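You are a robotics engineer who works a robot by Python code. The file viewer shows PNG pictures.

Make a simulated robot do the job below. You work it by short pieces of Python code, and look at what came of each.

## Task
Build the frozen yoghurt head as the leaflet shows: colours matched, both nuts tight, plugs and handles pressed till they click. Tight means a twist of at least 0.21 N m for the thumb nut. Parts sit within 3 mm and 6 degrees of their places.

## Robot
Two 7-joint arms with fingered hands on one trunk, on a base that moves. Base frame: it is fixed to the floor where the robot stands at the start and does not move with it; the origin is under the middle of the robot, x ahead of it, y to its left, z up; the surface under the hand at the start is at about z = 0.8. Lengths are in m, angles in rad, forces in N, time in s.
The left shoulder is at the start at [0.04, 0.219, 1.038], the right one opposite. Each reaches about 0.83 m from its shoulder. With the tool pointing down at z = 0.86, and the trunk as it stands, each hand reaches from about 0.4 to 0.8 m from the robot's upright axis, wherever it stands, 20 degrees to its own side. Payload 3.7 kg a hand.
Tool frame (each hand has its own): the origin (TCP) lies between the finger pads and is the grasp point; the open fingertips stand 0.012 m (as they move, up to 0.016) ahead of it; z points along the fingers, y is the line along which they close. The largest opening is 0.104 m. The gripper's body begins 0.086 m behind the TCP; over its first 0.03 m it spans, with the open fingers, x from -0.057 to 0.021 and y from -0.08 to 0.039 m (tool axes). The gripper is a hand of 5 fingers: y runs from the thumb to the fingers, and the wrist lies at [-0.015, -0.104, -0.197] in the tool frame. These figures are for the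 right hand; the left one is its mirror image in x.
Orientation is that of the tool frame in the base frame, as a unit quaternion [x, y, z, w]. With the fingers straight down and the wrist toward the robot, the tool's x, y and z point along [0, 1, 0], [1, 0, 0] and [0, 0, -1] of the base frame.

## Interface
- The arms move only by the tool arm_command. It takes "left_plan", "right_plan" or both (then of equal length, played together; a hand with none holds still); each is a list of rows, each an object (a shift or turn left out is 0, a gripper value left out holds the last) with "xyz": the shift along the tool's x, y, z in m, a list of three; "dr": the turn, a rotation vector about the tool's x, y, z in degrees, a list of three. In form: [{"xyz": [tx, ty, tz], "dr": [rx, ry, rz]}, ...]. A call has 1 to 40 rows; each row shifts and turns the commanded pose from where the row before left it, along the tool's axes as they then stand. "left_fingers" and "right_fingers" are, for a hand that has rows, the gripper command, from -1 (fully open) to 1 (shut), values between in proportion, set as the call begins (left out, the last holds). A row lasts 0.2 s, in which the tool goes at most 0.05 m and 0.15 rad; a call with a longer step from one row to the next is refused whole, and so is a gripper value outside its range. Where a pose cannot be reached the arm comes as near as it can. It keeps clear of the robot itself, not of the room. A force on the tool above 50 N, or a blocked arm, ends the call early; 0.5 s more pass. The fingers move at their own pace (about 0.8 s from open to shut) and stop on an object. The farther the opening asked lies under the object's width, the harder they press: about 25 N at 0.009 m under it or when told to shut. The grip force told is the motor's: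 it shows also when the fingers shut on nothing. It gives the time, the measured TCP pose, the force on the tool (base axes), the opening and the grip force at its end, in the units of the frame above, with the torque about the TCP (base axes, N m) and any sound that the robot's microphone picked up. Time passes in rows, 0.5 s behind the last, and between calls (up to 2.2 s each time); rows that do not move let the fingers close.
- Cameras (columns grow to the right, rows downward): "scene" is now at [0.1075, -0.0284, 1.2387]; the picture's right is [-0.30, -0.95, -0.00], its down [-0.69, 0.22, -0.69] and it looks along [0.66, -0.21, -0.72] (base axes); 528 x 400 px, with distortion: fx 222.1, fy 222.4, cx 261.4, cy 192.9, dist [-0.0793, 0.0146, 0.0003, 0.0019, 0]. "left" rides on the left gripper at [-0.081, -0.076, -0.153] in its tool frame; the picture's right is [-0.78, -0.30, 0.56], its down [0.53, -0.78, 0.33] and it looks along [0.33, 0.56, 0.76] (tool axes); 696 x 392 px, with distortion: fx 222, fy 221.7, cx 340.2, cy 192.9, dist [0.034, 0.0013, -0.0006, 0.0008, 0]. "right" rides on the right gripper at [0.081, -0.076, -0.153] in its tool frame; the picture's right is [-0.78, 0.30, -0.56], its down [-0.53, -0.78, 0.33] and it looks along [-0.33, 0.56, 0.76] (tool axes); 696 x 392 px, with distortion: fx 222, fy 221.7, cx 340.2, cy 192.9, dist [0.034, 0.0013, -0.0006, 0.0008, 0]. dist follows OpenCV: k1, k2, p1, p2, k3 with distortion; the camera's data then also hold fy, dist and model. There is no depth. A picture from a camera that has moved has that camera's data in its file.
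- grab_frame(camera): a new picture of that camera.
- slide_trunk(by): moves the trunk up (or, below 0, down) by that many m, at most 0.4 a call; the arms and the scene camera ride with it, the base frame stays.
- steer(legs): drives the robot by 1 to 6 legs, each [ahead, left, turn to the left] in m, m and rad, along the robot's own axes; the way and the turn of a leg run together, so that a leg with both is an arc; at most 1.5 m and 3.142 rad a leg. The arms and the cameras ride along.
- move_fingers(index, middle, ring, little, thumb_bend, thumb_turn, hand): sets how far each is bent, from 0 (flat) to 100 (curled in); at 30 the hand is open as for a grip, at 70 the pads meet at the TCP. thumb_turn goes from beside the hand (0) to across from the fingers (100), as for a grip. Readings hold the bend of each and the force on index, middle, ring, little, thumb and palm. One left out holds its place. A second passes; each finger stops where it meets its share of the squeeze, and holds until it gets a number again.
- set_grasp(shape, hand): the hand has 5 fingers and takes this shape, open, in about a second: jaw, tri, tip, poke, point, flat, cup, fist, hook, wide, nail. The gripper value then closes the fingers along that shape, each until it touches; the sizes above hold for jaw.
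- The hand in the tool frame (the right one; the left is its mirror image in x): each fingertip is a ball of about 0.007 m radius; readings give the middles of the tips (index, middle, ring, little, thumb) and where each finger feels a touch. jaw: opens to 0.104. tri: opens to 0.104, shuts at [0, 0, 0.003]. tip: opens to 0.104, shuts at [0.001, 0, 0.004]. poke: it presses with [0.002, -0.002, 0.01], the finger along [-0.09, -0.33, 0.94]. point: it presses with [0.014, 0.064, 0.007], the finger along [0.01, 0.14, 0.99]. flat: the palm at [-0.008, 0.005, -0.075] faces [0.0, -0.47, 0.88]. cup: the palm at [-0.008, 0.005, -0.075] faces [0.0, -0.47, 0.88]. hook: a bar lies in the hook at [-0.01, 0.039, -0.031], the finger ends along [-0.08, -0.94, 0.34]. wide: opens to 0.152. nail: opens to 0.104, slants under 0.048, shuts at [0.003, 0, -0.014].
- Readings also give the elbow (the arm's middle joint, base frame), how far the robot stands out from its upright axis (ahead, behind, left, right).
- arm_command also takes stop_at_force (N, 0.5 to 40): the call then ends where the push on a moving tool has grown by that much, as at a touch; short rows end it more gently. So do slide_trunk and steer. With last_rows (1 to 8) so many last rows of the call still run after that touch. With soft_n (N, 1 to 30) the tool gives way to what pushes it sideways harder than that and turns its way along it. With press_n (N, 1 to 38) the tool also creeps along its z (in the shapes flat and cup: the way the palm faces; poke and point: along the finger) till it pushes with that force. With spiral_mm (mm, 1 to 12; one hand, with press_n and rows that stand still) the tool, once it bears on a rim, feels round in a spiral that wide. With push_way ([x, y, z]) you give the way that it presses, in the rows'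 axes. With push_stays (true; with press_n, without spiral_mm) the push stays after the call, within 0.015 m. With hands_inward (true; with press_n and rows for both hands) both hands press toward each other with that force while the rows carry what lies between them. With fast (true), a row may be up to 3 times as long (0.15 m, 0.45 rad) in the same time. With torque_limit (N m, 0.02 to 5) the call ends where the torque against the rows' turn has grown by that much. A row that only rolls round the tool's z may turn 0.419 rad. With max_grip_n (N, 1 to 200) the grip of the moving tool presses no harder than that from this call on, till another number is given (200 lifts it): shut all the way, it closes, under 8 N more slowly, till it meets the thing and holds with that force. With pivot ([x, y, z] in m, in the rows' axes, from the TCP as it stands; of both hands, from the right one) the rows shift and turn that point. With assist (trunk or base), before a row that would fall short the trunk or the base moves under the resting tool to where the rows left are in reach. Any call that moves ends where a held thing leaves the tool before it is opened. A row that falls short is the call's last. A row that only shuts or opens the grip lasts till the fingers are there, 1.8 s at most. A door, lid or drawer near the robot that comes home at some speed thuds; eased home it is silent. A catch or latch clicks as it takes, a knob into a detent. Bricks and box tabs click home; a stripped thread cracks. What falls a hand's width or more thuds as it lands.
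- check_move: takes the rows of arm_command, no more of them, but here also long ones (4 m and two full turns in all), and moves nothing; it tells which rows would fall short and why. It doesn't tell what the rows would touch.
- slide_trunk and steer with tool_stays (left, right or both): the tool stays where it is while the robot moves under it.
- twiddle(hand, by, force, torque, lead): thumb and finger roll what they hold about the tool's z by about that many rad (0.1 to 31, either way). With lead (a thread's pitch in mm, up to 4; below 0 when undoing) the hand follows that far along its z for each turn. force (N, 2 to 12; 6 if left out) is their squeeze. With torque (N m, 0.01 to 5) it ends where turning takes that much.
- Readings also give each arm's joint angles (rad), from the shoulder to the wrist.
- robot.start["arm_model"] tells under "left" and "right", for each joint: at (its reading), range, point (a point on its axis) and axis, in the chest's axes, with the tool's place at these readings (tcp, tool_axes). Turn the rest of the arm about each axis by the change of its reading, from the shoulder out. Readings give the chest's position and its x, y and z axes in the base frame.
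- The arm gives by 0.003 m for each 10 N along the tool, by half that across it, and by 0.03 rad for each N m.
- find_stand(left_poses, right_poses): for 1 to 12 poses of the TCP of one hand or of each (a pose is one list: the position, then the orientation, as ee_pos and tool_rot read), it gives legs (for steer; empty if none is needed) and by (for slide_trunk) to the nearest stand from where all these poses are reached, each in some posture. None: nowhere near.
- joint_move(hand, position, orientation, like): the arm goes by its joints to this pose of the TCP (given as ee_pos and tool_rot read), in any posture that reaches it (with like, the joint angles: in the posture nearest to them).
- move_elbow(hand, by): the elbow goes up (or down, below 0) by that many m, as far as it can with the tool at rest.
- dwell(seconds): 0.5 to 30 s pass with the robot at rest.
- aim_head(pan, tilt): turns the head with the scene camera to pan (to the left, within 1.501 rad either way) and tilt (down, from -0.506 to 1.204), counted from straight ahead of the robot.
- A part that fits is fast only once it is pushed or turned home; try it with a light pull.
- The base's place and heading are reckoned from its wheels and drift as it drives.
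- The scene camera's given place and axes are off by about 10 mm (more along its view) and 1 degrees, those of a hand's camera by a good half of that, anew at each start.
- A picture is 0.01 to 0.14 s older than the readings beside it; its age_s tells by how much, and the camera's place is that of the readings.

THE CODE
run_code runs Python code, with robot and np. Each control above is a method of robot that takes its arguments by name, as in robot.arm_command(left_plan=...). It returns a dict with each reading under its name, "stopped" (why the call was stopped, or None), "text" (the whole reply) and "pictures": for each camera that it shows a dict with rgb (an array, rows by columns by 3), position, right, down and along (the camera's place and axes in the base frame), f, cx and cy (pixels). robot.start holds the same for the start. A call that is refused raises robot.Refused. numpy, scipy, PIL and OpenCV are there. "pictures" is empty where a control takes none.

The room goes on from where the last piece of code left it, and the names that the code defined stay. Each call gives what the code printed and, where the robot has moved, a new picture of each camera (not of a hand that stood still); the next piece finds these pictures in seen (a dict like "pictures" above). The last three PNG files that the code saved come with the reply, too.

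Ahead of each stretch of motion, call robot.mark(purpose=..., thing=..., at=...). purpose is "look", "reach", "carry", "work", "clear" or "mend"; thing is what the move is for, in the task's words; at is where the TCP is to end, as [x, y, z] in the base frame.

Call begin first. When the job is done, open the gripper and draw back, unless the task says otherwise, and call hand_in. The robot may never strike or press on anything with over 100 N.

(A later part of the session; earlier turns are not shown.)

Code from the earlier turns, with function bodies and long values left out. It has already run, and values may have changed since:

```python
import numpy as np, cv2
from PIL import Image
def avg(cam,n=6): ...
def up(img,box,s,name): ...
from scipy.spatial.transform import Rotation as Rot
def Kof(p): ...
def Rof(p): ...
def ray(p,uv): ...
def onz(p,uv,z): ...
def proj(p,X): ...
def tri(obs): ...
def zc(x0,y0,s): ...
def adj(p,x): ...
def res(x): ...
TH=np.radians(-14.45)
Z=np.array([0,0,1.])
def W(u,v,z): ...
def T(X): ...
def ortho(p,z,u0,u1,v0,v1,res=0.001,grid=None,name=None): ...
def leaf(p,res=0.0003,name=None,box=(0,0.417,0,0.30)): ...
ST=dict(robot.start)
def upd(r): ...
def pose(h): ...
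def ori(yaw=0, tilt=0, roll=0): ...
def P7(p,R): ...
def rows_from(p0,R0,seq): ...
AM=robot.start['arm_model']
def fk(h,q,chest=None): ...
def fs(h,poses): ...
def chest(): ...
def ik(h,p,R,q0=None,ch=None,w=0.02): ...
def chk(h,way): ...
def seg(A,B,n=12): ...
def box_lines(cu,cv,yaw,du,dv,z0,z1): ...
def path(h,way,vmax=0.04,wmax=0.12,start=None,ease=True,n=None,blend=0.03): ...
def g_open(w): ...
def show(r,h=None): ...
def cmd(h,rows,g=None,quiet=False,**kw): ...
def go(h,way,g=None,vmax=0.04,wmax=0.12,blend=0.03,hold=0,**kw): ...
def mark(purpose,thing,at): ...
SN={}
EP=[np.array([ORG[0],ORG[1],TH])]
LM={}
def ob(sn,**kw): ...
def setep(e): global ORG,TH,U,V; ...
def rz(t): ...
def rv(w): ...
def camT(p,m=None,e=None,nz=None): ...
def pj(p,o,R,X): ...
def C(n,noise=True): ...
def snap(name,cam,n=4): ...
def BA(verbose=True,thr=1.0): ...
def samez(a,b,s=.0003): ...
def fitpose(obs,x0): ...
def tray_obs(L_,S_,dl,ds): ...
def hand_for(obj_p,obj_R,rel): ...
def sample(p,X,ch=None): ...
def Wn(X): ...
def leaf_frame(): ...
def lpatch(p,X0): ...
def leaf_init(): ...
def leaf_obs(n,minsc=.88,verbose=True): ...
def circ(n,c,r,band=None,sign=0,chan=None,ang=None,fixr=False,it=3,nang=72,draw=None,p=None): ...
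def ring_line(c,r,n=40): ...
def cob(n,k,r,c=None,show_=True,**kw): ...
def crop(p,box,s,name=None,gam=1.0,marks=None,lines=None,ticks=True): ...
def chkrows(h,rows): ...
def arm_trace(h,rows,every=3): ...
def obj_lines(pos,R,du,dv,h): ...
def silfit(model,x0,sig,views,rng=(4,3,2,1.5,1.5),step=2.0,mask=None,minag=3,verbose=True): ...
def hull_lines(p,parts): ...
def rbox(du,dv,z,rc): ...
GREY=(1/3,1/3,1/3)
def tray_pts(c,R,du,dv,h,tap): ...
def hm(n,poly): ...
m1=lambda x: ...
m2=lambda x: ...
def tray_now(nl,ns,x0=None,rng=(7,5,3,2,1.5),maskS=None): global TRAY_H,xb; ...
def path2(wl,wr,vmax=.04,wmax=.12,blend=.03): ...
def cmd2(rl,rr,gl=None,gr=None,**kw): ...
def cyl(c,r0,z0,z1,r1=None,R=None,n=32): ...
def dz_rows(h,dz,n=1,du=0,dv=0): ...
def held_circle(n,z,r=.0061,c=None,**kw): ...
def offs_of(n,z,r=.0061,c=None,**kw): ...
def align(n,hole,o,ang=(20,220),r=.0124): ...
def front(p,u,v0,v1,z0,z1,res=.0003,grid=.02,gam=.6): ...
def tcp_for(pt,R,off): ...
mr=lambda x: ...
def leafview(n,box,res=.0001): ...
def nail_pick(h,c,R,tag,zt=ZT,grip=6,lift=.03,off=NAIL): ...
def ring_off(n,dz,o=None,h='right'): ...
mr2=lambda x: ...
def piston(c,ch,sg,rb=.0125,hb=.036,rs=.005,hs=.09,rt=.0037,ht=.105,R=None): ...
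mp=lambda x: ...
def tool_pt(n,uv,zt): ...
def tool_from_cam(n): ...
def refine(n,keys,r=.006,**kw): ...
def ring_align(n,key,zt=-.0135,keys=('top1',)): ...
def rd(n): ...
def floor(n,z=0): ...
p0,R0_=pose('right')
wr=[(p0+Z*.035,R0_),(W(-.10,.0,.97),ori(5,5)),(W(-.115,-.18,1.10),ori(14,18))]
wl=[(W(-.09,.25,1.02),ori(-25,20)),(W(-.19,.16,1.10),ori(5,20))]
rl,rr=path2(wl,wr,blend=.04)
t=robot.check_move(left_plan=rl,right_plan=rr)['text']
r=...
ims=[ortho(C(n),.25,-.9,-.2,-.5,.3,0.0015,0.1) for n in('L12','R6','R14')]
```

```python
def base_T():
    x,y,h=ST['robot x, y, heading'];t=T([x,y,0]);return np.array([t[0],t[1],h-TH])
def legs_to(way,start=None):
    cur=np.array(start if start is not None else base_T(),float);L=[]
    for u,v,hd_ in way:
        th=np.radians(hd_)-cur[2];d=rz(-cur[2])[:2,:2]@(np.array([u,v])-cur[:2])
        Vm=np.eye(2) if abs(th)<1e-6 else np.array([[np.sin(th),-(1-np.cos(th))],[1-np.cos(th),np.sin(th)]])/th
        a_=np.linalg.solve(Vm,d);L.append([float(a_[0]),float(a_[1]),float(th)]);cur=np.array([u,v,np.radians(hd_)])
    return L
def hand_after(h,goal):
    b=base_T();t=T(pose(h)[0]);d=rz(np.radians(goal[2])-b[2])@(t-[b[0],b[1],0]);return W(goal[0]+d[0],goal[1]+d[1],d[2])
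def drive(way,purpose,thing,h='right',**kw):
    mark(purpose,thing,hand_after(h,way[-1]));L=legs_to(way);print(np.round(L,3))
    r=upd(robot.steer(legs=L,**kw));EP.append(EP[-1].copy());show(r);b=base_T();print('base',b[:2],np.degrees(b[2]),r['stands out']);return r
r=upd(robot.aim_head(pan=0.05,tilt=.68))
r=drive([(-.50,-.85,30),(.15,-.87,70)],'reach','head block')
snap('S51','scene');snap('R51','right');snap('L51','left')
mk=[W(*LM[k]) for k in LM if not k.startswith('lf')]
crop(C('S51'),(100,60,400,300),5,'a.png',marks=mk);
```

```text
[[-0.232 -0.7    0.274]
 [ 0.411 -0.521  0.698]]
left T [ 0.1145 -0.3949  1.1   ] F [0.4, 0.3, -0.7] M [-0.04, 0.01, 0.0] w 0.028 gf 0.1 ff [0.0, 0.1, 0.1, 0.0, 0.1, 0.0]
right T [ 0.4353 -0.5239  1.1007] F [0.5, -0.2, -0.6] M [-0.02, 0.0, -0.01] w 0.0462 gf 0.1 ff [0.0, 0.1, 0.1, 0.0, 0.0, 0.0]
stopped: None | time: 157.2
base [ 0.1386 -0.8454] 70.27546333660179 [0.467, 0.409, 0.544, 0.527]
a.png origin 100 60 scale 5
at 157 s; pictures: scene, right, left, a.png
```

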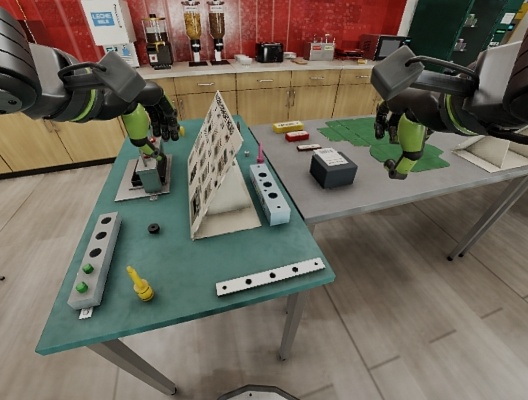

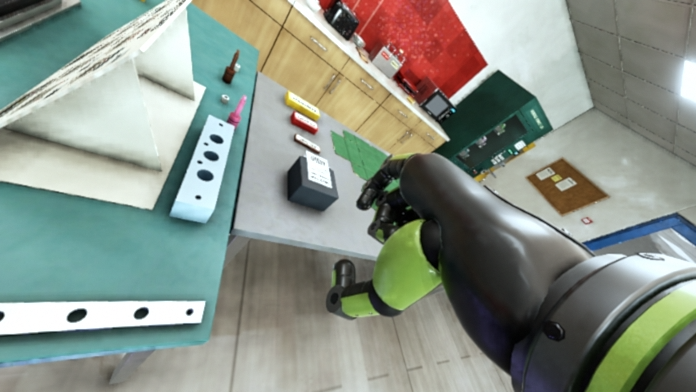

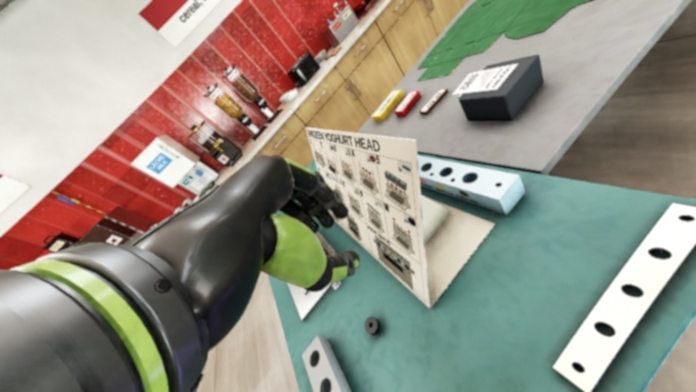

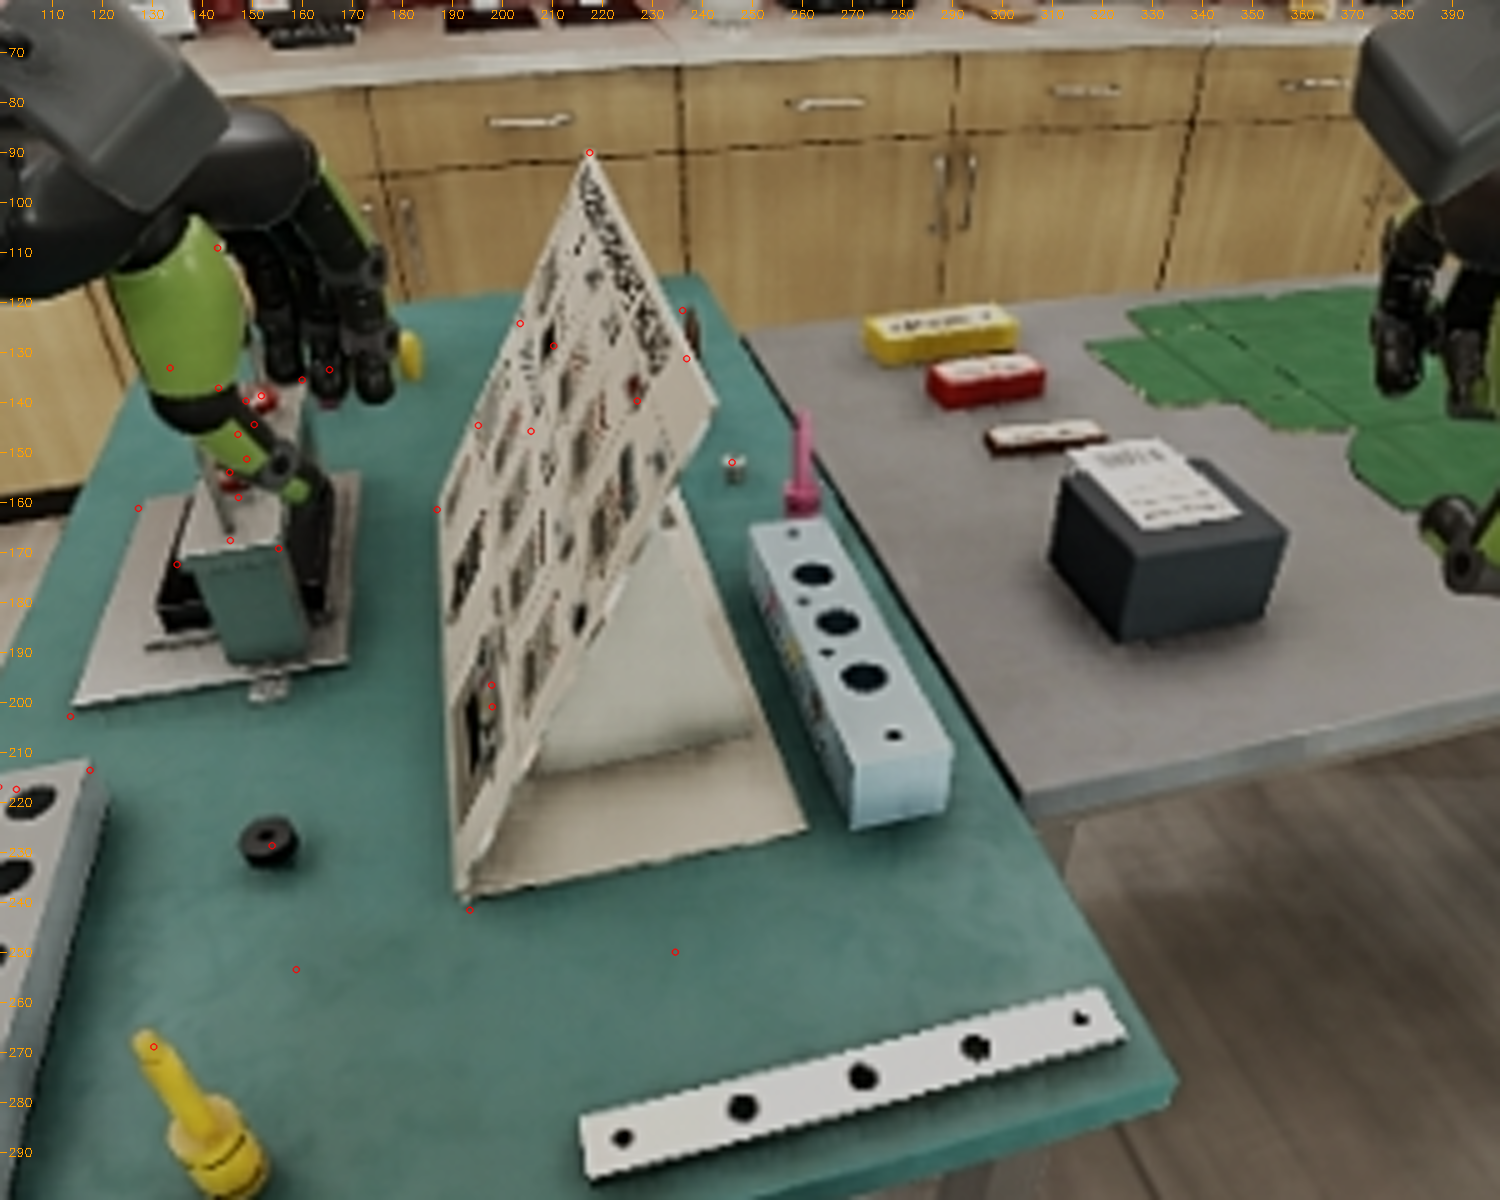

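```python
import inspect
from PIL import Image
for n in ['S51','L51','R51']:
    im=Image.fromarray(SN[n]['rgb']);im=im.resize((im.width*2,im.height*2),Image.LANCZOS);im.save(f'/tmp/v_{n}.png')
print({k:np.round(v,4).tolist() for k,v in LM.items()})
```

```text
{'hole1': [-0.0046, 0.0564, 0.8988], 'hole2': [-0.0044, 0.0015, 0.8989], 'hole3': [-0.0042, -0.0535, 0.8989], 'studRb': [-0.0039, -0.1065, 0.898], 'studRt': [-0.0038, -0.1064, 1.0118], 'studLb': [-0.0046, 0.1091, 0.898], 'studLt': [-0.0047, 0.1094, 1.0118], 'baseFR': [-0.1276, -0.1341, 0.8059], 'baseFL': [-0.1298, 0.1338, 0.8057], 'topFR': [-0.033, -0.1257, 0.898], 'topBR': [0.0268, -0.1258, 0.8983], 'topBL': [0.0248, 0.1283, 0.8985], 'topFL': [-0.0376, 0.1271, 0.9012], 'nutR': [0.0119, -0.2936, 0.8149], 'nutL': [0.0153, 0.3521, 0.8135], 'ring1': [0.0264, -0.3748, 0.8067], 'ring3': [0.21, -0.4142, 0.8065], 'noz1': [-0.1135, -0.2537, 0.8525], 'noz2': [-0.1134, -0.3086, 0.8525], 'rackBL': [-0.0886, -0.2242, 0.8327], 'rackFL': [-0.1383, -0.2243, 0.8324], 'leafBR': [0.1121, -0.3557, 0.8019], 'leafBL': [0.1098, 0.0651, 0.802], 'leafTL': [0.2611, 0.066, 1.0639], 'spacer': [0.3575, 0.2655, 0.8171], 'ytop': [0.0093, -0.4822, 0.9087], 'btop': [0.3365, 0.1555, 0.9087], 'fa_pink': [0.1411, -0.2387, 0.8542], 'fa_yel': [0.1401, -0.2594, 0.8554], 's2red': [0.2125, -0.0593, 0.9777], 'trayBR': [0.2942, 0.1796, 0.8196], 'trayFR': [0.1952, 0.141, 0.8223], 'n6': [0.197, 0.0549, 0.9513], 'n11': [0.1543, 0.0528, 0.876], 'lf0': [0.2248, 0.0194, 1.0056], 'lf1': [0.212, -0.0602, 0.9825], 'lf2': [0.2171, -0.1393, 0.9917], 'lf3': [0.2172, -0.2203, 0.9918], 'lf4': [0.2213, -0.3015, 0.9978], 'lf5': [0.1767, 0.0193, 0.9219], 'lf6': [0.1721, -0.0636, 0.9136], 'lf7': [0.1723, -0.143, 0.914], 'lf8': [0.1727, -0.2224, 0.9142], 'lf9': [0.173, -0.3006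, 0.9146], 'lf10': [0.1293, 0.0162, 0.8397], 'lf11': [0.1349, -0.1056, 0.849], 'lf12': [0.1395, -0.2399, 0.8564], 'lf13': [0.1395, -0.2846, 0.8563], 'lf14': [0.247, 0.0154, 1.0439], 'lf15': [0.2481, -0.045, 1.0453], 'lf16': [0.2484, -0.1045, 1.0455], 'lf17': [0.2486, -0.164, 1.0458], 'lf18': [0.2489, -0.2285, 1.0459], 'lf19': [0.1952, -0.0204, 0.9539], 'lf20': [0.1958, -0.0949, 0.9543], 'lf21': [0.1964, -0.1747, 0.9545], 'lf22': [0.1964, -0.2557, 0.9539], 'lf23': [0.2355, -0.0947, 1.0231], 'lf24': [0.2361, -0.1741, 1.0234], 'lf25': [0.2361, -0.255, 1.0235], 'lf26': [0.1517, 0.0043, 0.8787], 'lf27': [0.1525, -0.2148, 0.8799], 'spacer2': [0.3508, 0.0463, 0.8176], 'noz3': [-0.113, -0.3638, 0.8517], 'top1': [-0.0054, 0.0571, 0.9174], 'top2': [-0.0051, 0.002, 0.9176], 'top3': [-0.0042, -0.0542, 0.9179]}
at 157 s; pictures: v_S51.png, v_L51.png, v_R51.png
```

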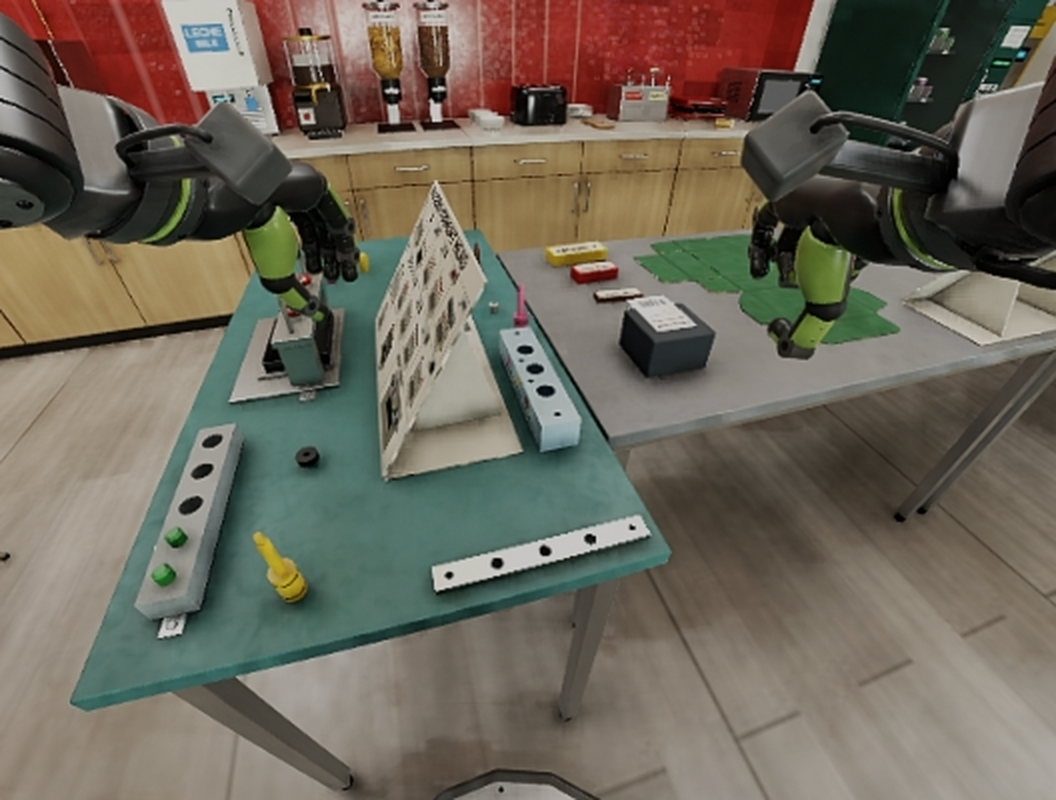

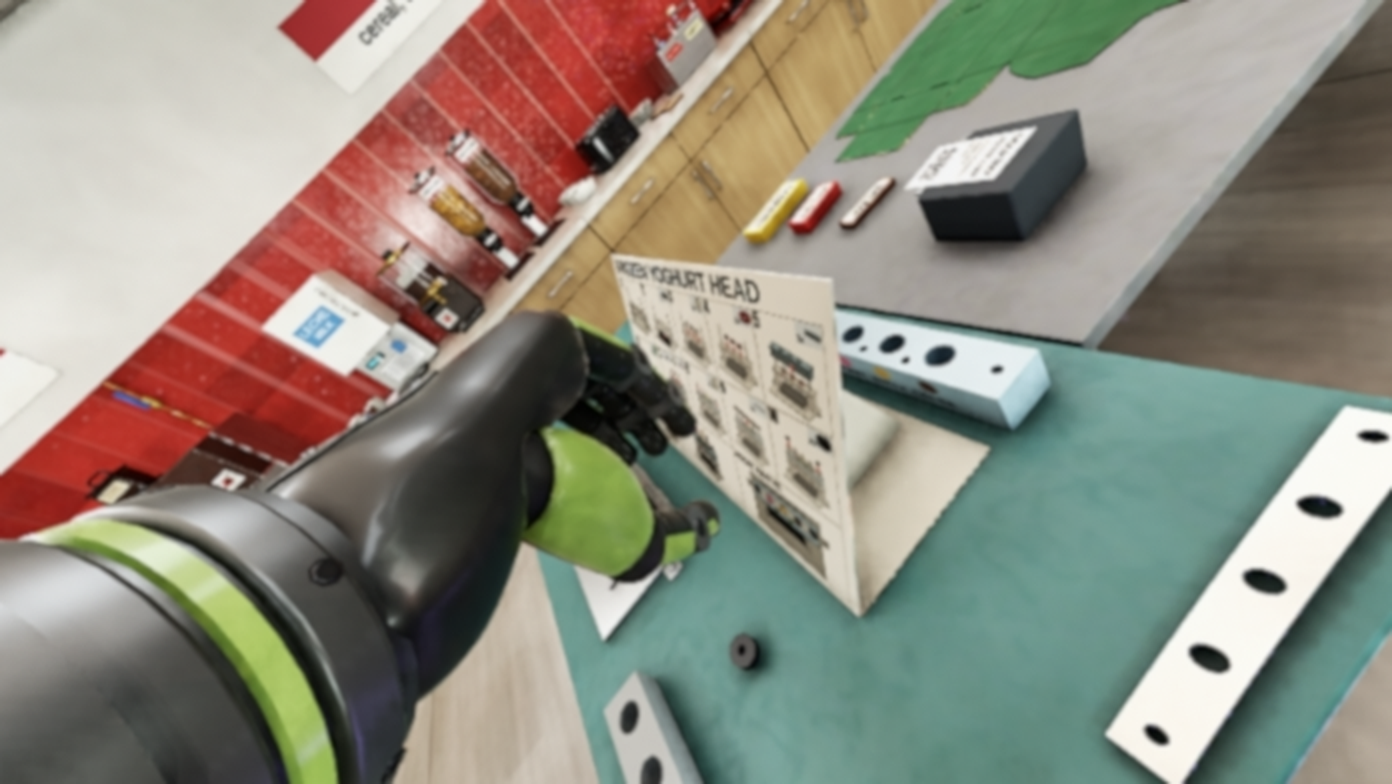

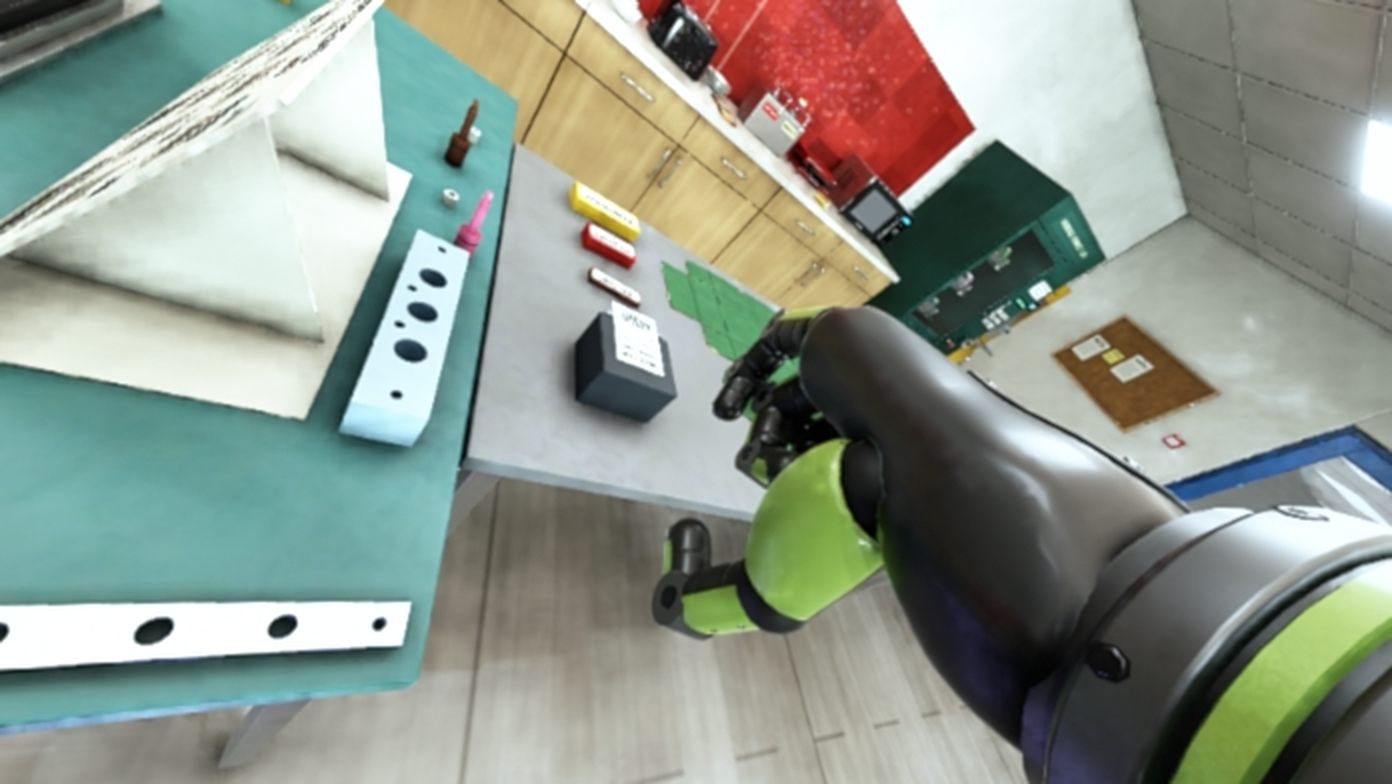

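```python
ks=['nutR','leafBR','leafTL','baseFR','spacer2','ytop','btop','rackBL','rackFL','studRt','topBR','topFR','spacer']
mk=[W(*LM[k]) for k in ks]
for n in ['S51','L51','R51']:
    print(n,{k:np.round(proj(C(n),W(*LM[k])),1).tolist() for k in ks})
crop(C('S51'),(60,80,340,330),4,'/tmp/a.png',marks=mk)
crop(C('R51'),(150,30,290,240),5,'/tmp/b.png',marks=mk)
crop(C('L51'),(290,110,540,392),4,'/tmp/c.png',marks=mk);
```

```text
S51 {'nutR': [153.9, 228.6], 'leafBR': [193.5, 241.5], 'leafTL': [217.4, 90.0], 'baseFR': [113.6, 202.8], 'spacer2': [245.9, 152.0], 'ytop': [130.3, 268.9], 'btop': [236.0, 121.6], 'rackBL': [117.5, 213.6], 'rackFL': [99.2, 216.9], 'studRt': [133.5, 133.1], 'topBR': [155.3, 169.2], 'topFR': [134.9, 172.4], 'spacer': [236.8, 131.2]}
L51 {'nutR': [374.6, 325.8], 'leafBR': [436.4, 308.5], 'leafTL': [306.0, 126.7], 'baseFR': [303.2, 322.6], 'spacer2': [377.6, 161.5], 'ytop': [439.1, 466.2], 'btop': [342.7, 142.8], 'rackBL': [320.0, 337.4], 'rackFL': [304.2, 358.2], 'studRt': [268.7, 238.0], 'topBR': [317.2, 254.3], 'topFR': [300.6, 274.8], 'spacer': [347.3, 152.2]}
R51 {'nutR': [-246.2, 76.7], 'leafBR': [-73.2, 173.9], 'leafTL': [218.6, -31.0], 'baseFR': [-408.7, -103.4], 'spacer2': [225.3, 97.1], 'ytop': [-4733.3, 61.2], 'btop': [235.8, 48.8], 'rackBL': [-531.6, -91.3], 'rackFL': [-935.0, -226.4], 'studRt': [-184.2, -231.0], 'topBR': [-66.1, -34.8], 'topFR': [-193.1, -97.7], 'spacer': [236.3, 64.8]}
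/tmp/a.png origin 60 80 scale 4
/tmp/b.png origin 150 30 scale 5
/tmp/c.png origin 290 110 scale 4
at 157 s; pictures: a.png, b.png, c.png
```

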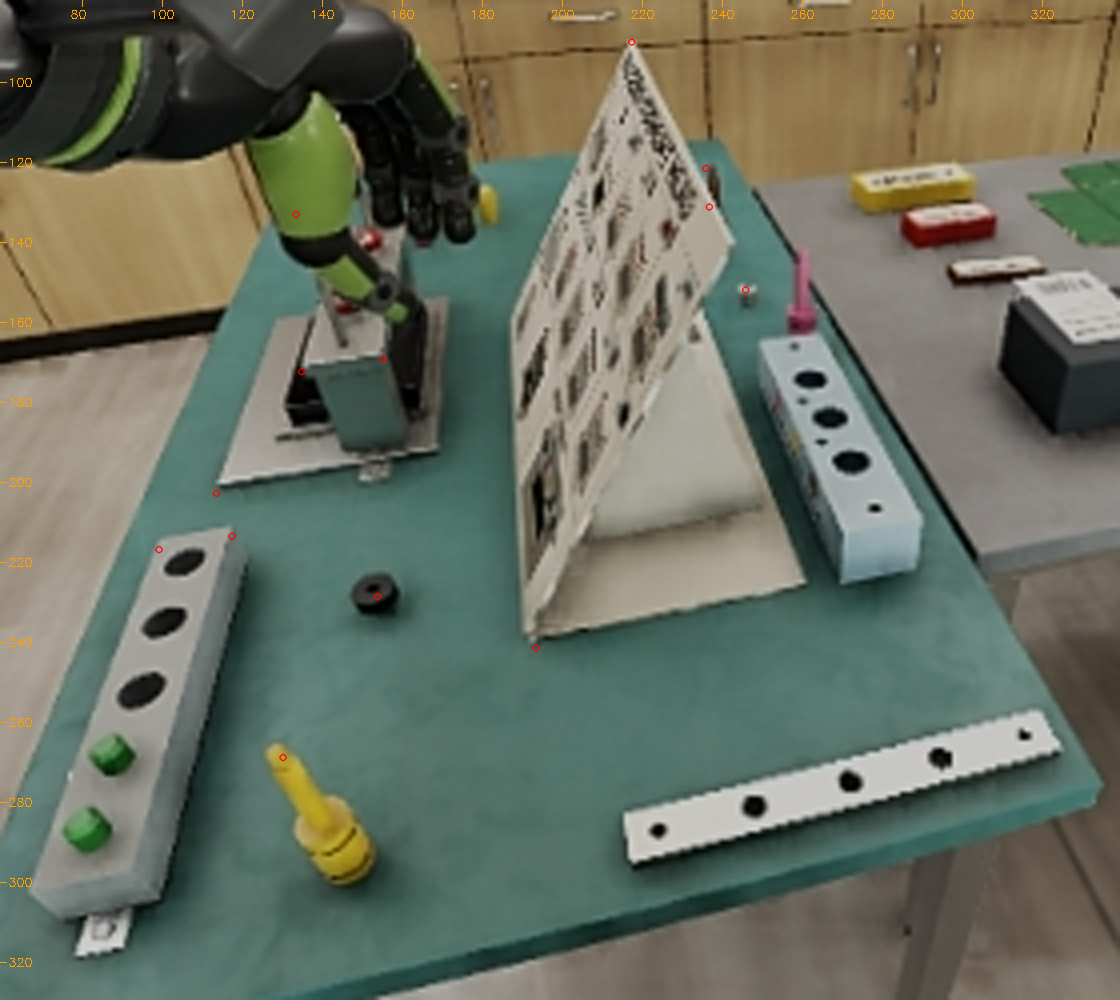

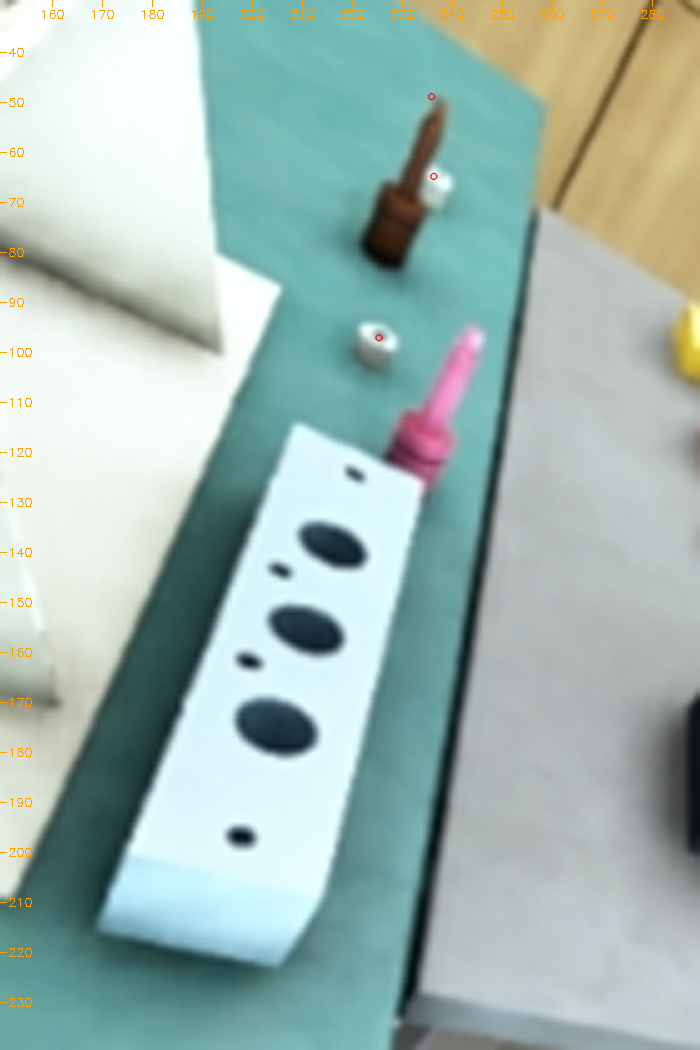

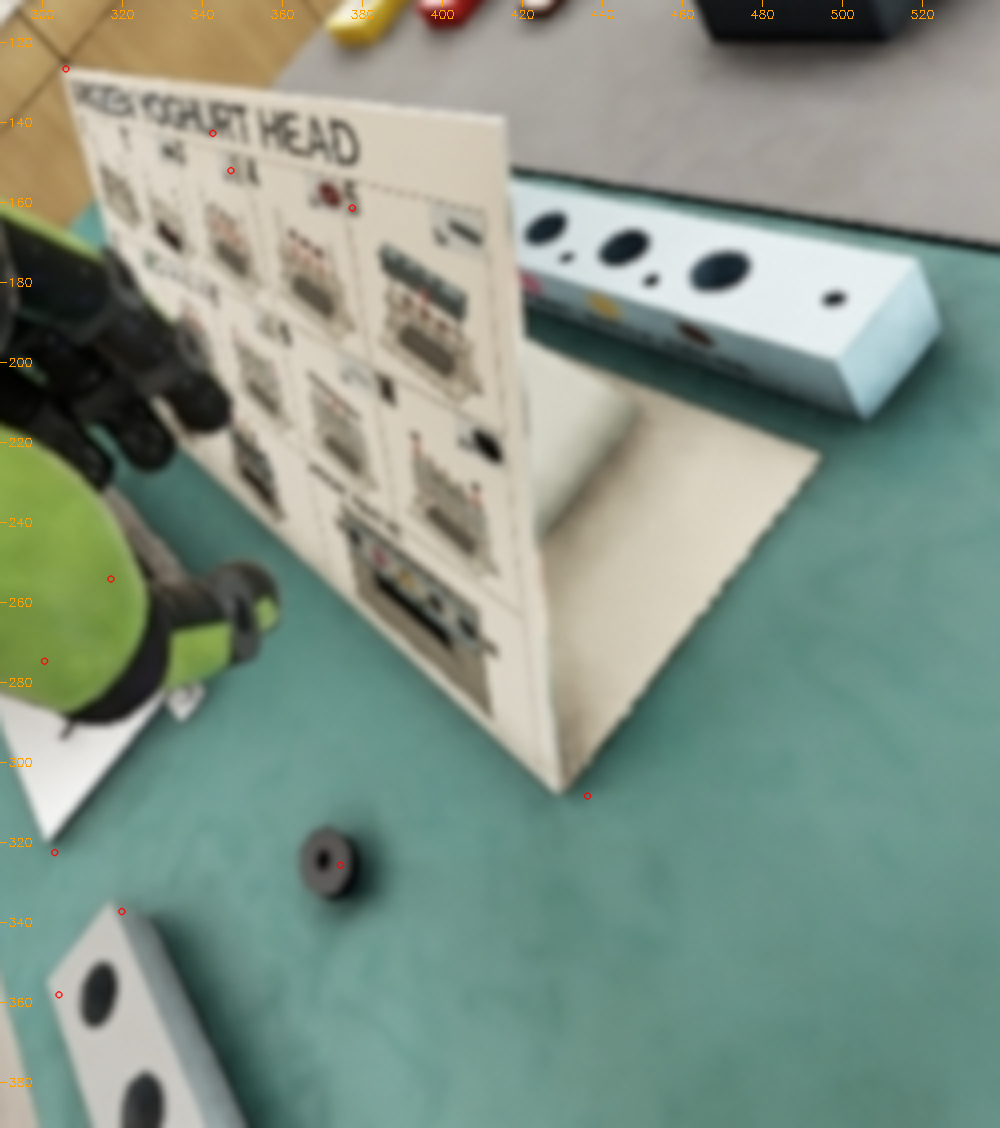

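```python
def cp(o,s): return lambda x,y:(o[0]+(x+.5)/s-.5,o[1]+(y+.5)/s-.5)
a=cp((60,80),4);b=cp((150,30),5);c=cp((290,110),4);d=cp((0,0),2)
ob('S51',nutR=a(373,588),baseFR=a(217,485),rackBL=a(232,528),rackFL=a(159,541),topBR=a(383,350),leafTL=a(632,42),spacer2=a(747,290),ytop=a(275,750),leafBR=a(529,640))
ob('L51',nutR=c(323,860),baseFR=c(48,842),rackBL=c(112,902),rackFL=c(47,983),leafTL=c(64,68),leafBR=c(561,796))
ob('R51',spacer2=b(378,335),btop=b(442,100),spacer=b(437,178))
ob('S51',kH1=a(795,346),kB1=a(810,379),kB2=a(830,417),kB3=a(851,461),kH2=a(875,508),kP1=a(802,401),kP2=a(821,442),ptop=a(804,252))
ob('R51',kH1=b(355,473),kB1=b(333,545),kB2=b(307,630),kB3=b(277,727),kH2=b(241,836),kP1=b(281,570),kP2=b(249,661),ptop=b(474,332))
ob('L51',kB1=c(546,228),kB2=c(623,248),kB3=c(720,271),kH2=c(834,299),kP1=c(567,258),kP2=c(651,280))
ob('S51',r1=a(658,830),r2=a(754,806),r3=a(850,781),r4=a(940,758),r5=a(1024,735))
ob('L51',r1=d(1157,734),r2=d(1209,658),r3=d(1264,581),r4=d(1319,507),r5=d(1373,436))
ob('R51',r5=d(379,624),r4=d(283,626),r3=d(154,630))
BA()
for k in ['kH1','kB1','kB2','kB3','kH2','kP1','kP2','ptop','r1','r2','r3','r4','r5','ytop','btop','spacer','spacer2','nutR']: print(k,np.round(LM[k],4))
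print(base_T(),np.degrees(base_T()[2]))
```

```text
rms 0.45263745509497594 it 3
scene [  4.2   5.2 -22.4   4.3   3.8 -10. ] +- [0.8 0.8 0.7 1.1 1.1 0.9]
left [ -0.3  -0.5 -10.8   3.2   1.4  -0.3] +- [0.5 0.5 0.6 0.9 0.8 0.8]
right [-5.  -2.5 -3.6  0.8  0.5 -3.7] +- [0.5 0.4 0.6 0.9 0.8 0.8]
EP [ 0.4463 -0.0545 -0.2675] +- [0.0009 0.001  0.0018]
  res baseFL L14 [-0.4 -1.3]
  tip R14 [-1.2 -0.3]
  tip L14 [1.2 0.2]
kH1 [ 0.3553 -0.1288  0.8529]
kB1 [ 0.355  -0.1798  0.8513]
kB2 [ 0.3551 -0.2333  0.85  ]
kB3 [ 0.3547 -0.2891  0.8507]
kH2 [ 0.354  -0.342   0.8511]
kP1 [ 0.3403 -0.2061  0.8501]
kP2 [ 0.3399 -0.2612  0.8506]
ptop [ 0.3805 -0.0638  0.9098]
r1 [ 0.1758 -0.5118  0.8101]
r2 [ 0.2282 -0.5114  0.8098]
r3 [ 0.2829 -0.5113  0.8108]
r4 [ 0.338  -0.5109  0.8094]
r5 [ 0.3907 -0.5108  0.8102]
ytop [ 0.0103 -0.4837  0.9068]
btop [0.3393 0.1565 0.9071]
spacer [0.3577 0.2656 0.8169]
spacer2 [0.3512 0.0462 0.8172]
nutR [ 0.0118 -0.2933  0.815 ]
[ 0.1514 -0.8519  1.2415] 71.13157667761243
at 157 s; pictures: none, as the robot has not moved
```

```python
def blockm(x): return [(Wn(np.array([x[0],x[1],0])+Rot.from_euler('z',x[2]).apply(np.r_[rbox(x[3],x[4],x[6],.0005),rbox(x[3],x[4],x[5],.0005)])),GREY,0)]
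vs=[C('S51'),C('R51'),hm('L51',[[(0,0),(418,100),(424,200),(432,310),(0,391)]])]
xb=silfit(blockm,[.3548,-.2345,0,.052,.25,.8505,.801],[.003,.003,.02,.005,.005,.002,.001],vs,rng=(3,2,1.5,1.5))
ims=[crop(C('S51'),(235,130,305,235),7,None,lines=box_lines(xb[0],xb[1],np.degrees(xb[2]),xb[3],xb[4],xb[6],xb[5])),crop(C('R51'),(160,85,260,232),5,None,lines=box_lines(xb[0],xb[1],np.degrees(xb[2]),xb[3],xb[4],xb[6],xb[5]))]
Image.fromarray(np.hstack(ims)).save('/tmp/a.png')
print([ (k,SN[k]['cam']) for k in SN])
```

```text
fit [ 0.3549 -0.2344 -0.006   0.0562  0.2494  0.8513  0.8017] 
  sd [0.0001 0.0003 0.0008 0.0002 0.0006 0.0003 0.0003] pts 316 inl 300
[('S0', 'scene'), ('R0', 'right'), ('L0', 'left'), ('L1', 'left'), ('S1', 'scene'), ('L2', 'left'), ('S2', 'scene'), ('L3', 'left'), ('S3', 'scene'), ('L4a', 'left'), ('L4', 'left'), ('L5', 'left'), ('S5', 'scene'), ('S6', 'scene'), ('L6', 'left'), ('R6', 'right'), ('L7', 'left'), ('S7', 'scene'), ('L8', 'left'), ('S8', 'scene'), ('L9', 'left'), ('S9', 'scene'), ('L10', 'left'), ('S10', 'scene'), ('L11', 'left'), ('S11', 'scene'), ('L12', 'left'), ('S12', 'scene'), ('L13', 'left'), ('S13', 'scene'), ('R14', 'right'), ('L14', 'left'), ('S14', 'scene'), ('R15a', 'right'), ('R15', 'right'), ('R16a', 'right'), ('R16', 'right'), ('S16', 'scene'), ('L16', 'left'), ('R17', 'right'), ('S17', 'scene'), ('L17', 'left'), ('R18', 'right'), ('L18', 'left'), ('R19', 'right'), ('S19', 'scene'), ('L19', 'left'), ('R20', 'right'), ('S20', 'scene'), ('R21a', 'right'), ('R21', 'right'), ('R22a', 'right'), ('R22', 'right'), ('R23', 'right'), ('L23', 'left'), ('R24', 'right'), ('L24', 'left'), ('S24', 'scene'), ('R25', 'right'), ('L25', 'left'), ('S25', 'scene'), ('R26a', 'right'), ('R26', 'right'), ('R27', 'right'), ('S27', 'scene'), ('R28', 'right'),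 ('R29', 'right'), ('R30', 'right'), ('L30', 'left'), ('S30', 'scene'), ('R31', 'right'), ('L31', 'left'), ('R32', 'right'), ('L32', 'left'), ('S32', 'scene'), ('R33a', 'right'), ('R33b', 'right'), ('R34', 'right'), ('R35', 'right'), ('L35', 'left'), ('R36', 'right'), ('L36', 'left'), ('R37', 'right'), ('L37', 'left'), ('R38', 'right'), ('L38', 'left'), ('R39', 'right'), ('S39', 'scene'), ('L39', 'left'), ('R40a', 'right'), ('R40b', 'right'), ('R41', 'right'), ('R42', 'right'), ('L42', 'left'), ('R43', 'right'), ('L43', 'left'), ('R44', 'right'), ('S44', 'scene'), ('R45a', 'right'), ('R45b', 'right'), ('R46', 'right'), ('R47', 'right'), ('L47', 'left'), ('R48', 'right'), ('L48', 'left'), ('S49', 'scene'), ('R49', 'right'), ('L49', 'left'), ('S50', 'scene'), ('S51', 'scene'), ('R51', 'right'), ('L51', 'left')]
at 157 s; pictures: a.png
```

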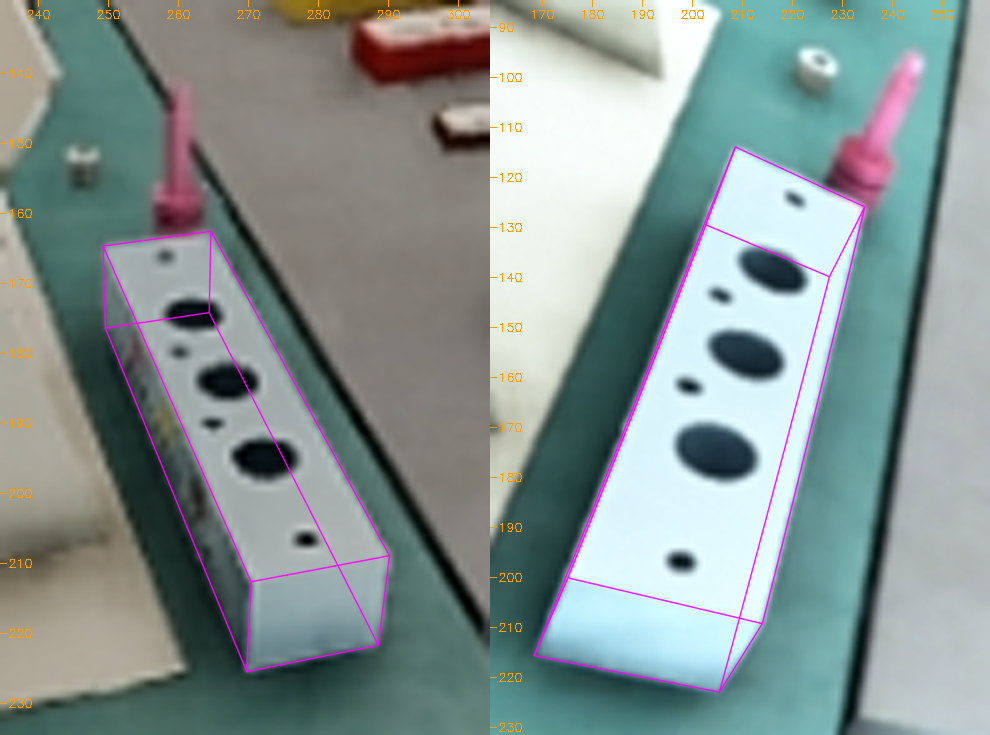

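```python
print(T(tri([(C('S51'),a(765,511)),(C('L51'),c(641,410)),(C('R51'),b(60,706))])[0]))
print('plate corner',T(tri([(C('S51'),a(806,581)),(C('L51'),c(821,456)),(C('R51'),d(305,418))])[0]))
print('leaf TR',T(tri([(C('S51'),a(735,243)),(C('L51'),c(504,117))])[0]))
for h in['right']:
    m=AM[h]
    for i in range(7): print(i,np.round(m['at'][i],2),np.round(m['range'][i],2),np.round(m['point'][i],3),np.round(m['axis'][i],2))
    print(m['tcp'],m['tool_axes'])
    # joint points in the tool frame at present
    t,Rm,pts=fk(h,ST[h+'_joint angles']);print(ST[h+'_joint angles']);print([np.round(Rm.T@(x-t),3) for x in pts])
def toolview(n,h,plane='yz',off=0,res=.0005):
    p=C(n,noise=False);st=SN[n]['st'];e=EP[SN[n]['ep']]
    P0=np.array(st[h+'_ee_pos']);R0=Rot.from_quat(st[h+'_tool_rot'])
    # to T then to the present base frame
    Rz_=rz(e[2]).T;Pt=Rz_@(P0-np.array([e[0],e[1],0]));Rw=rz(TH)@Rz_@R0.as_matrix();Pw=W(*Pt)
    aa=np.arange(-.25,.1,res);bb=np.arange(-.32,.04,res);A,B=np.meshgrid(aa,bb)
    X=np.stack([0*A+off,A,B],-1) if plane=='yz' else np.stack([A+.075,0*A+off,B],-1)
    im,ok=sample(p,Pw+X@Rw.T);im=np.ascontiguousarray((255*(im.clip(0,255)/255)**.7).astype(np.uint8))
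    for g in np.arange(-.24,.1,.02):
        x=int((g+.25)/res);cv2.line(im,(x,0),(x,im.shape[0]),(255,255,0),1);cv2.putText(im,'%.2f'%(g+(0 if plane=='yz' else .075)),(x-14,12),0,.35,(255,0,255),1)
    for g in np.arange(-.3,.04,.02):
        y=int((g+.32)/res);cv2.line(im,(0,y),(im.shape[1],y),(255,255,0),1);cv2.putText(im,'%.2f'%g,(0,y-2),0,.35,(255,0,255),1)
    print(n,'cam in tool',np.round(Rw.T@(p['position']-Pw),3))
    return im
Image.fromarray(np.hstack([toolview('L39','right',off=-.015),toolview('L42','right',off=-.015)])).save('/tmp/a.png')
Image.fromarray(np.hstack([toolview('S51','right',off=-.015),toolview('S51','left',off=.015)])).save('/tmp/b.png')
```

```text
[ 0.2927 -0.2657  0.7969]
plate corner [ 0.3023 -0.3539  0.8047]
leaf TR [ 0.2629 -0.3523  1.0628]
0 1.86 [-1.15  2.97] [ 0.039 -0.15   0.001] [ 0. -1.  0.]
1 1.05 [-0.4   2.57] [ 0.039 -0.218  0.001] [ 0.29 -0.   -0.96]
2 -0.86 [-2.57  2.57] [ 0.085 -0.3    0.015] [ 0.48 -0.87  0.15]
3 1.91 [0.03 2.51] [ 0.2   -0.485  0.063] [-0.76 -0.33  0.56]
4 -1.61 [-2.86  2.86] [ 0.235 -0.439  0.139] [0.25 0.64 0.72]
5 2.01 [-2.01  2.01] [ 0.286 -0.31   0.283] [-0.57  0.7  -0.43]
6 -2.35 [-3.  3.] [ 0.319 -0.31   0.239] [ 0.6 -0.  -0.8]
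[0.3902, -0.2956, 0.0859] [[0.0001, 1.0, -0.001], [1.0, -0.0001, 0.0009], [0.0009, -0.001, -1.0]]
[2.257, 0.929, -1.422, 2.253, -1.749, 1.621, -1.829]
[array([ 0.017, -0.366, -0.056]), array([-0.052, -0.365, -0.056]), array([-0.128, -0.312, -0.076]), array([-0.293, -0.173, -0.132]), array([-0.207, -0.139, -0.159]), array([-0.015, -0.104, -0.197]), array([-0.015, -0.071, -0.153])]
L39 cam in tool [-0.125 -0.842 -0.232]
L42 cam in tool [ 0.307 -0.198 -0.134]
S51 cam in tool [ 0.169 -0.242 -0.249]
S51 cam in tool [-0.226 -0.215 -0.25 ]
at 157 s; pictures: a.png, b.png
```

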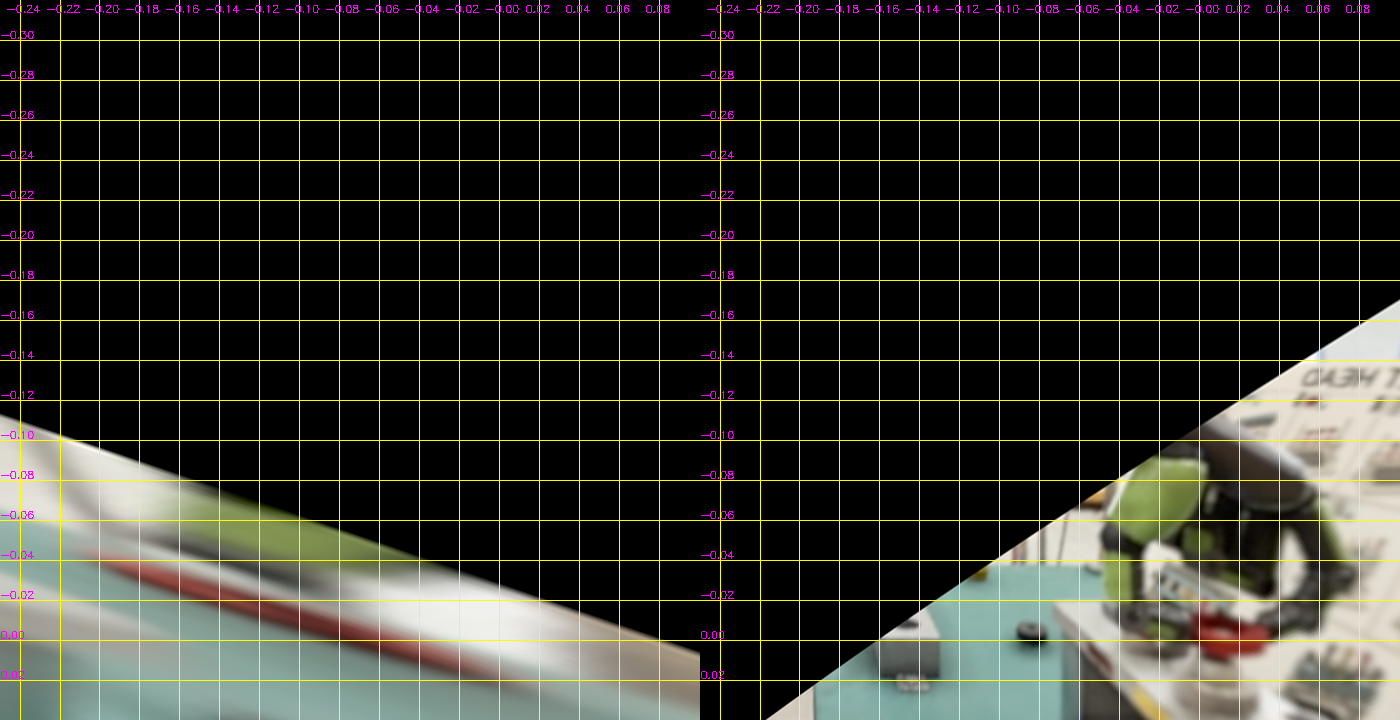

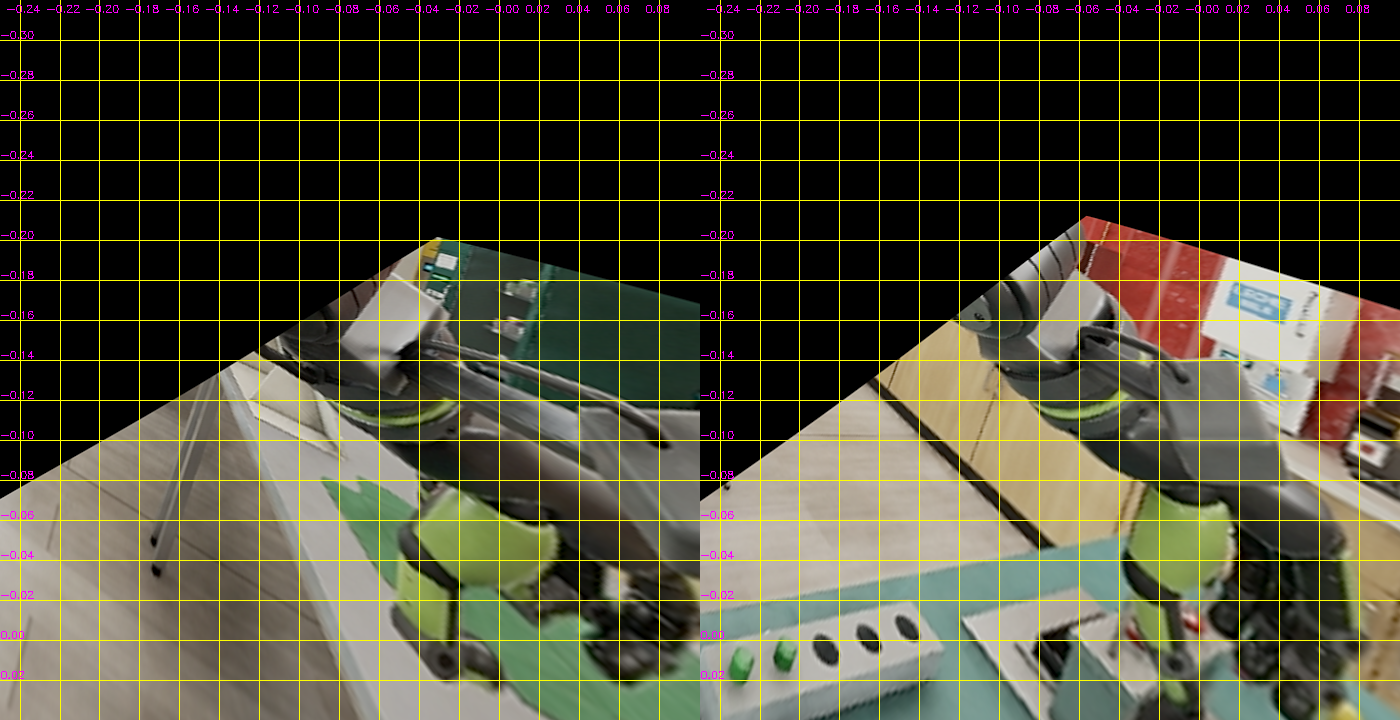

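```python
def toolW(n,h):
    st=SN[n]['st'];e=EP[SN[n]['ep']];P0=np.array(st[h+'_ee_pos']);R0=Rot.from_quat(st[h+'_tool_rot'])
    Rz_=rz(e[2]).T;return W(*(Rz_@(P0-np.array([e[0],e[1],0])))),Rot.from_matrix(rz(TH)@Rz_@R0.as_matrix())
cand=[]
for n in SN:
    p=C(n,False)
    for h,sx in(('left',-1),('right',1)):
        if SN[n]['cam']==h: continue
        P_,R_=toolW(n,h);wr=P_+R_.apply([-.015*sx,-.104,-.197]);dd=wr-p['position']
        if dd@p['along']<.4*np.linalg.norm(dd): continue
        uv=proj(p,wr);H_,W_=p['rgb'].shape[:2]
        if 15<uv[0]<W_-15 and 15<uv[1]<H_-15: cand.append((n,h));print(n,h,np.round(uv),np.round(R_.inv().apply(-dd),2))
```

```text
S1 left [121.  96.] [-0.1  -0.48 -0.16]
S2 left [132. 122.] [-0.08 -0.48 -0.22]
S3 left [ 98. 119.] [-0.14 -0.5  -0.21]
S5 left [47. 90.] [-0.29 -0.45 -0.13]
S6 left [48. 90.] [-0.29 -0.45 -0.13]
S7 left [120. 265.] [-0.19  0.01 -0.29]
S8 left [132. 239.] [-0.21 -0.04 -0.3 ]
S9 left [142. 228.] [-0.22 -0.05 -0.32]
S10 left [134. 188.] [-0.27 -0.16 -0.24]
S11 left [106. 214.] [-0.3  -0.11 -0.19]
S12 left [115. 193.] [-0.3  -0.19 -0.14]
S13 left [161. 226.] [-0.16 -0.06 -0.35]
S14 right [362. 145.] [ 0.15 -0.24 -0.16]
S16 right [370. 138.] [ 0.15 -0.23 -0.16]
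S17 right [138.  75.] [-0.16 -0.33 -0.12]
S19 right [415. 119.] [ 0.2  -0.24 -0.12]
S20 right [392. 162.] [ 0.2  -0.24 -0.19]
S24 right [189. 109.] [-0.1  -0.35 -0.16]
S25 right [388. 168.] [ 0.13 -0.24 -0.26]
S27 right [382. 181.] [ 0.12 -0.24 -0.28]
S30 right [179.  87.] [-0.14 -0.35 -0.09]
S32 right [357. 134.] [ 0.13 -0.38 -0.29]
S39 right [361. 105.] [-0.45 -0.37 -0.23]
S44 right [372.  95.] [ 0.37 -0.54 -0.22]
at 157 s; pictures: none, as the robot has not moved
```

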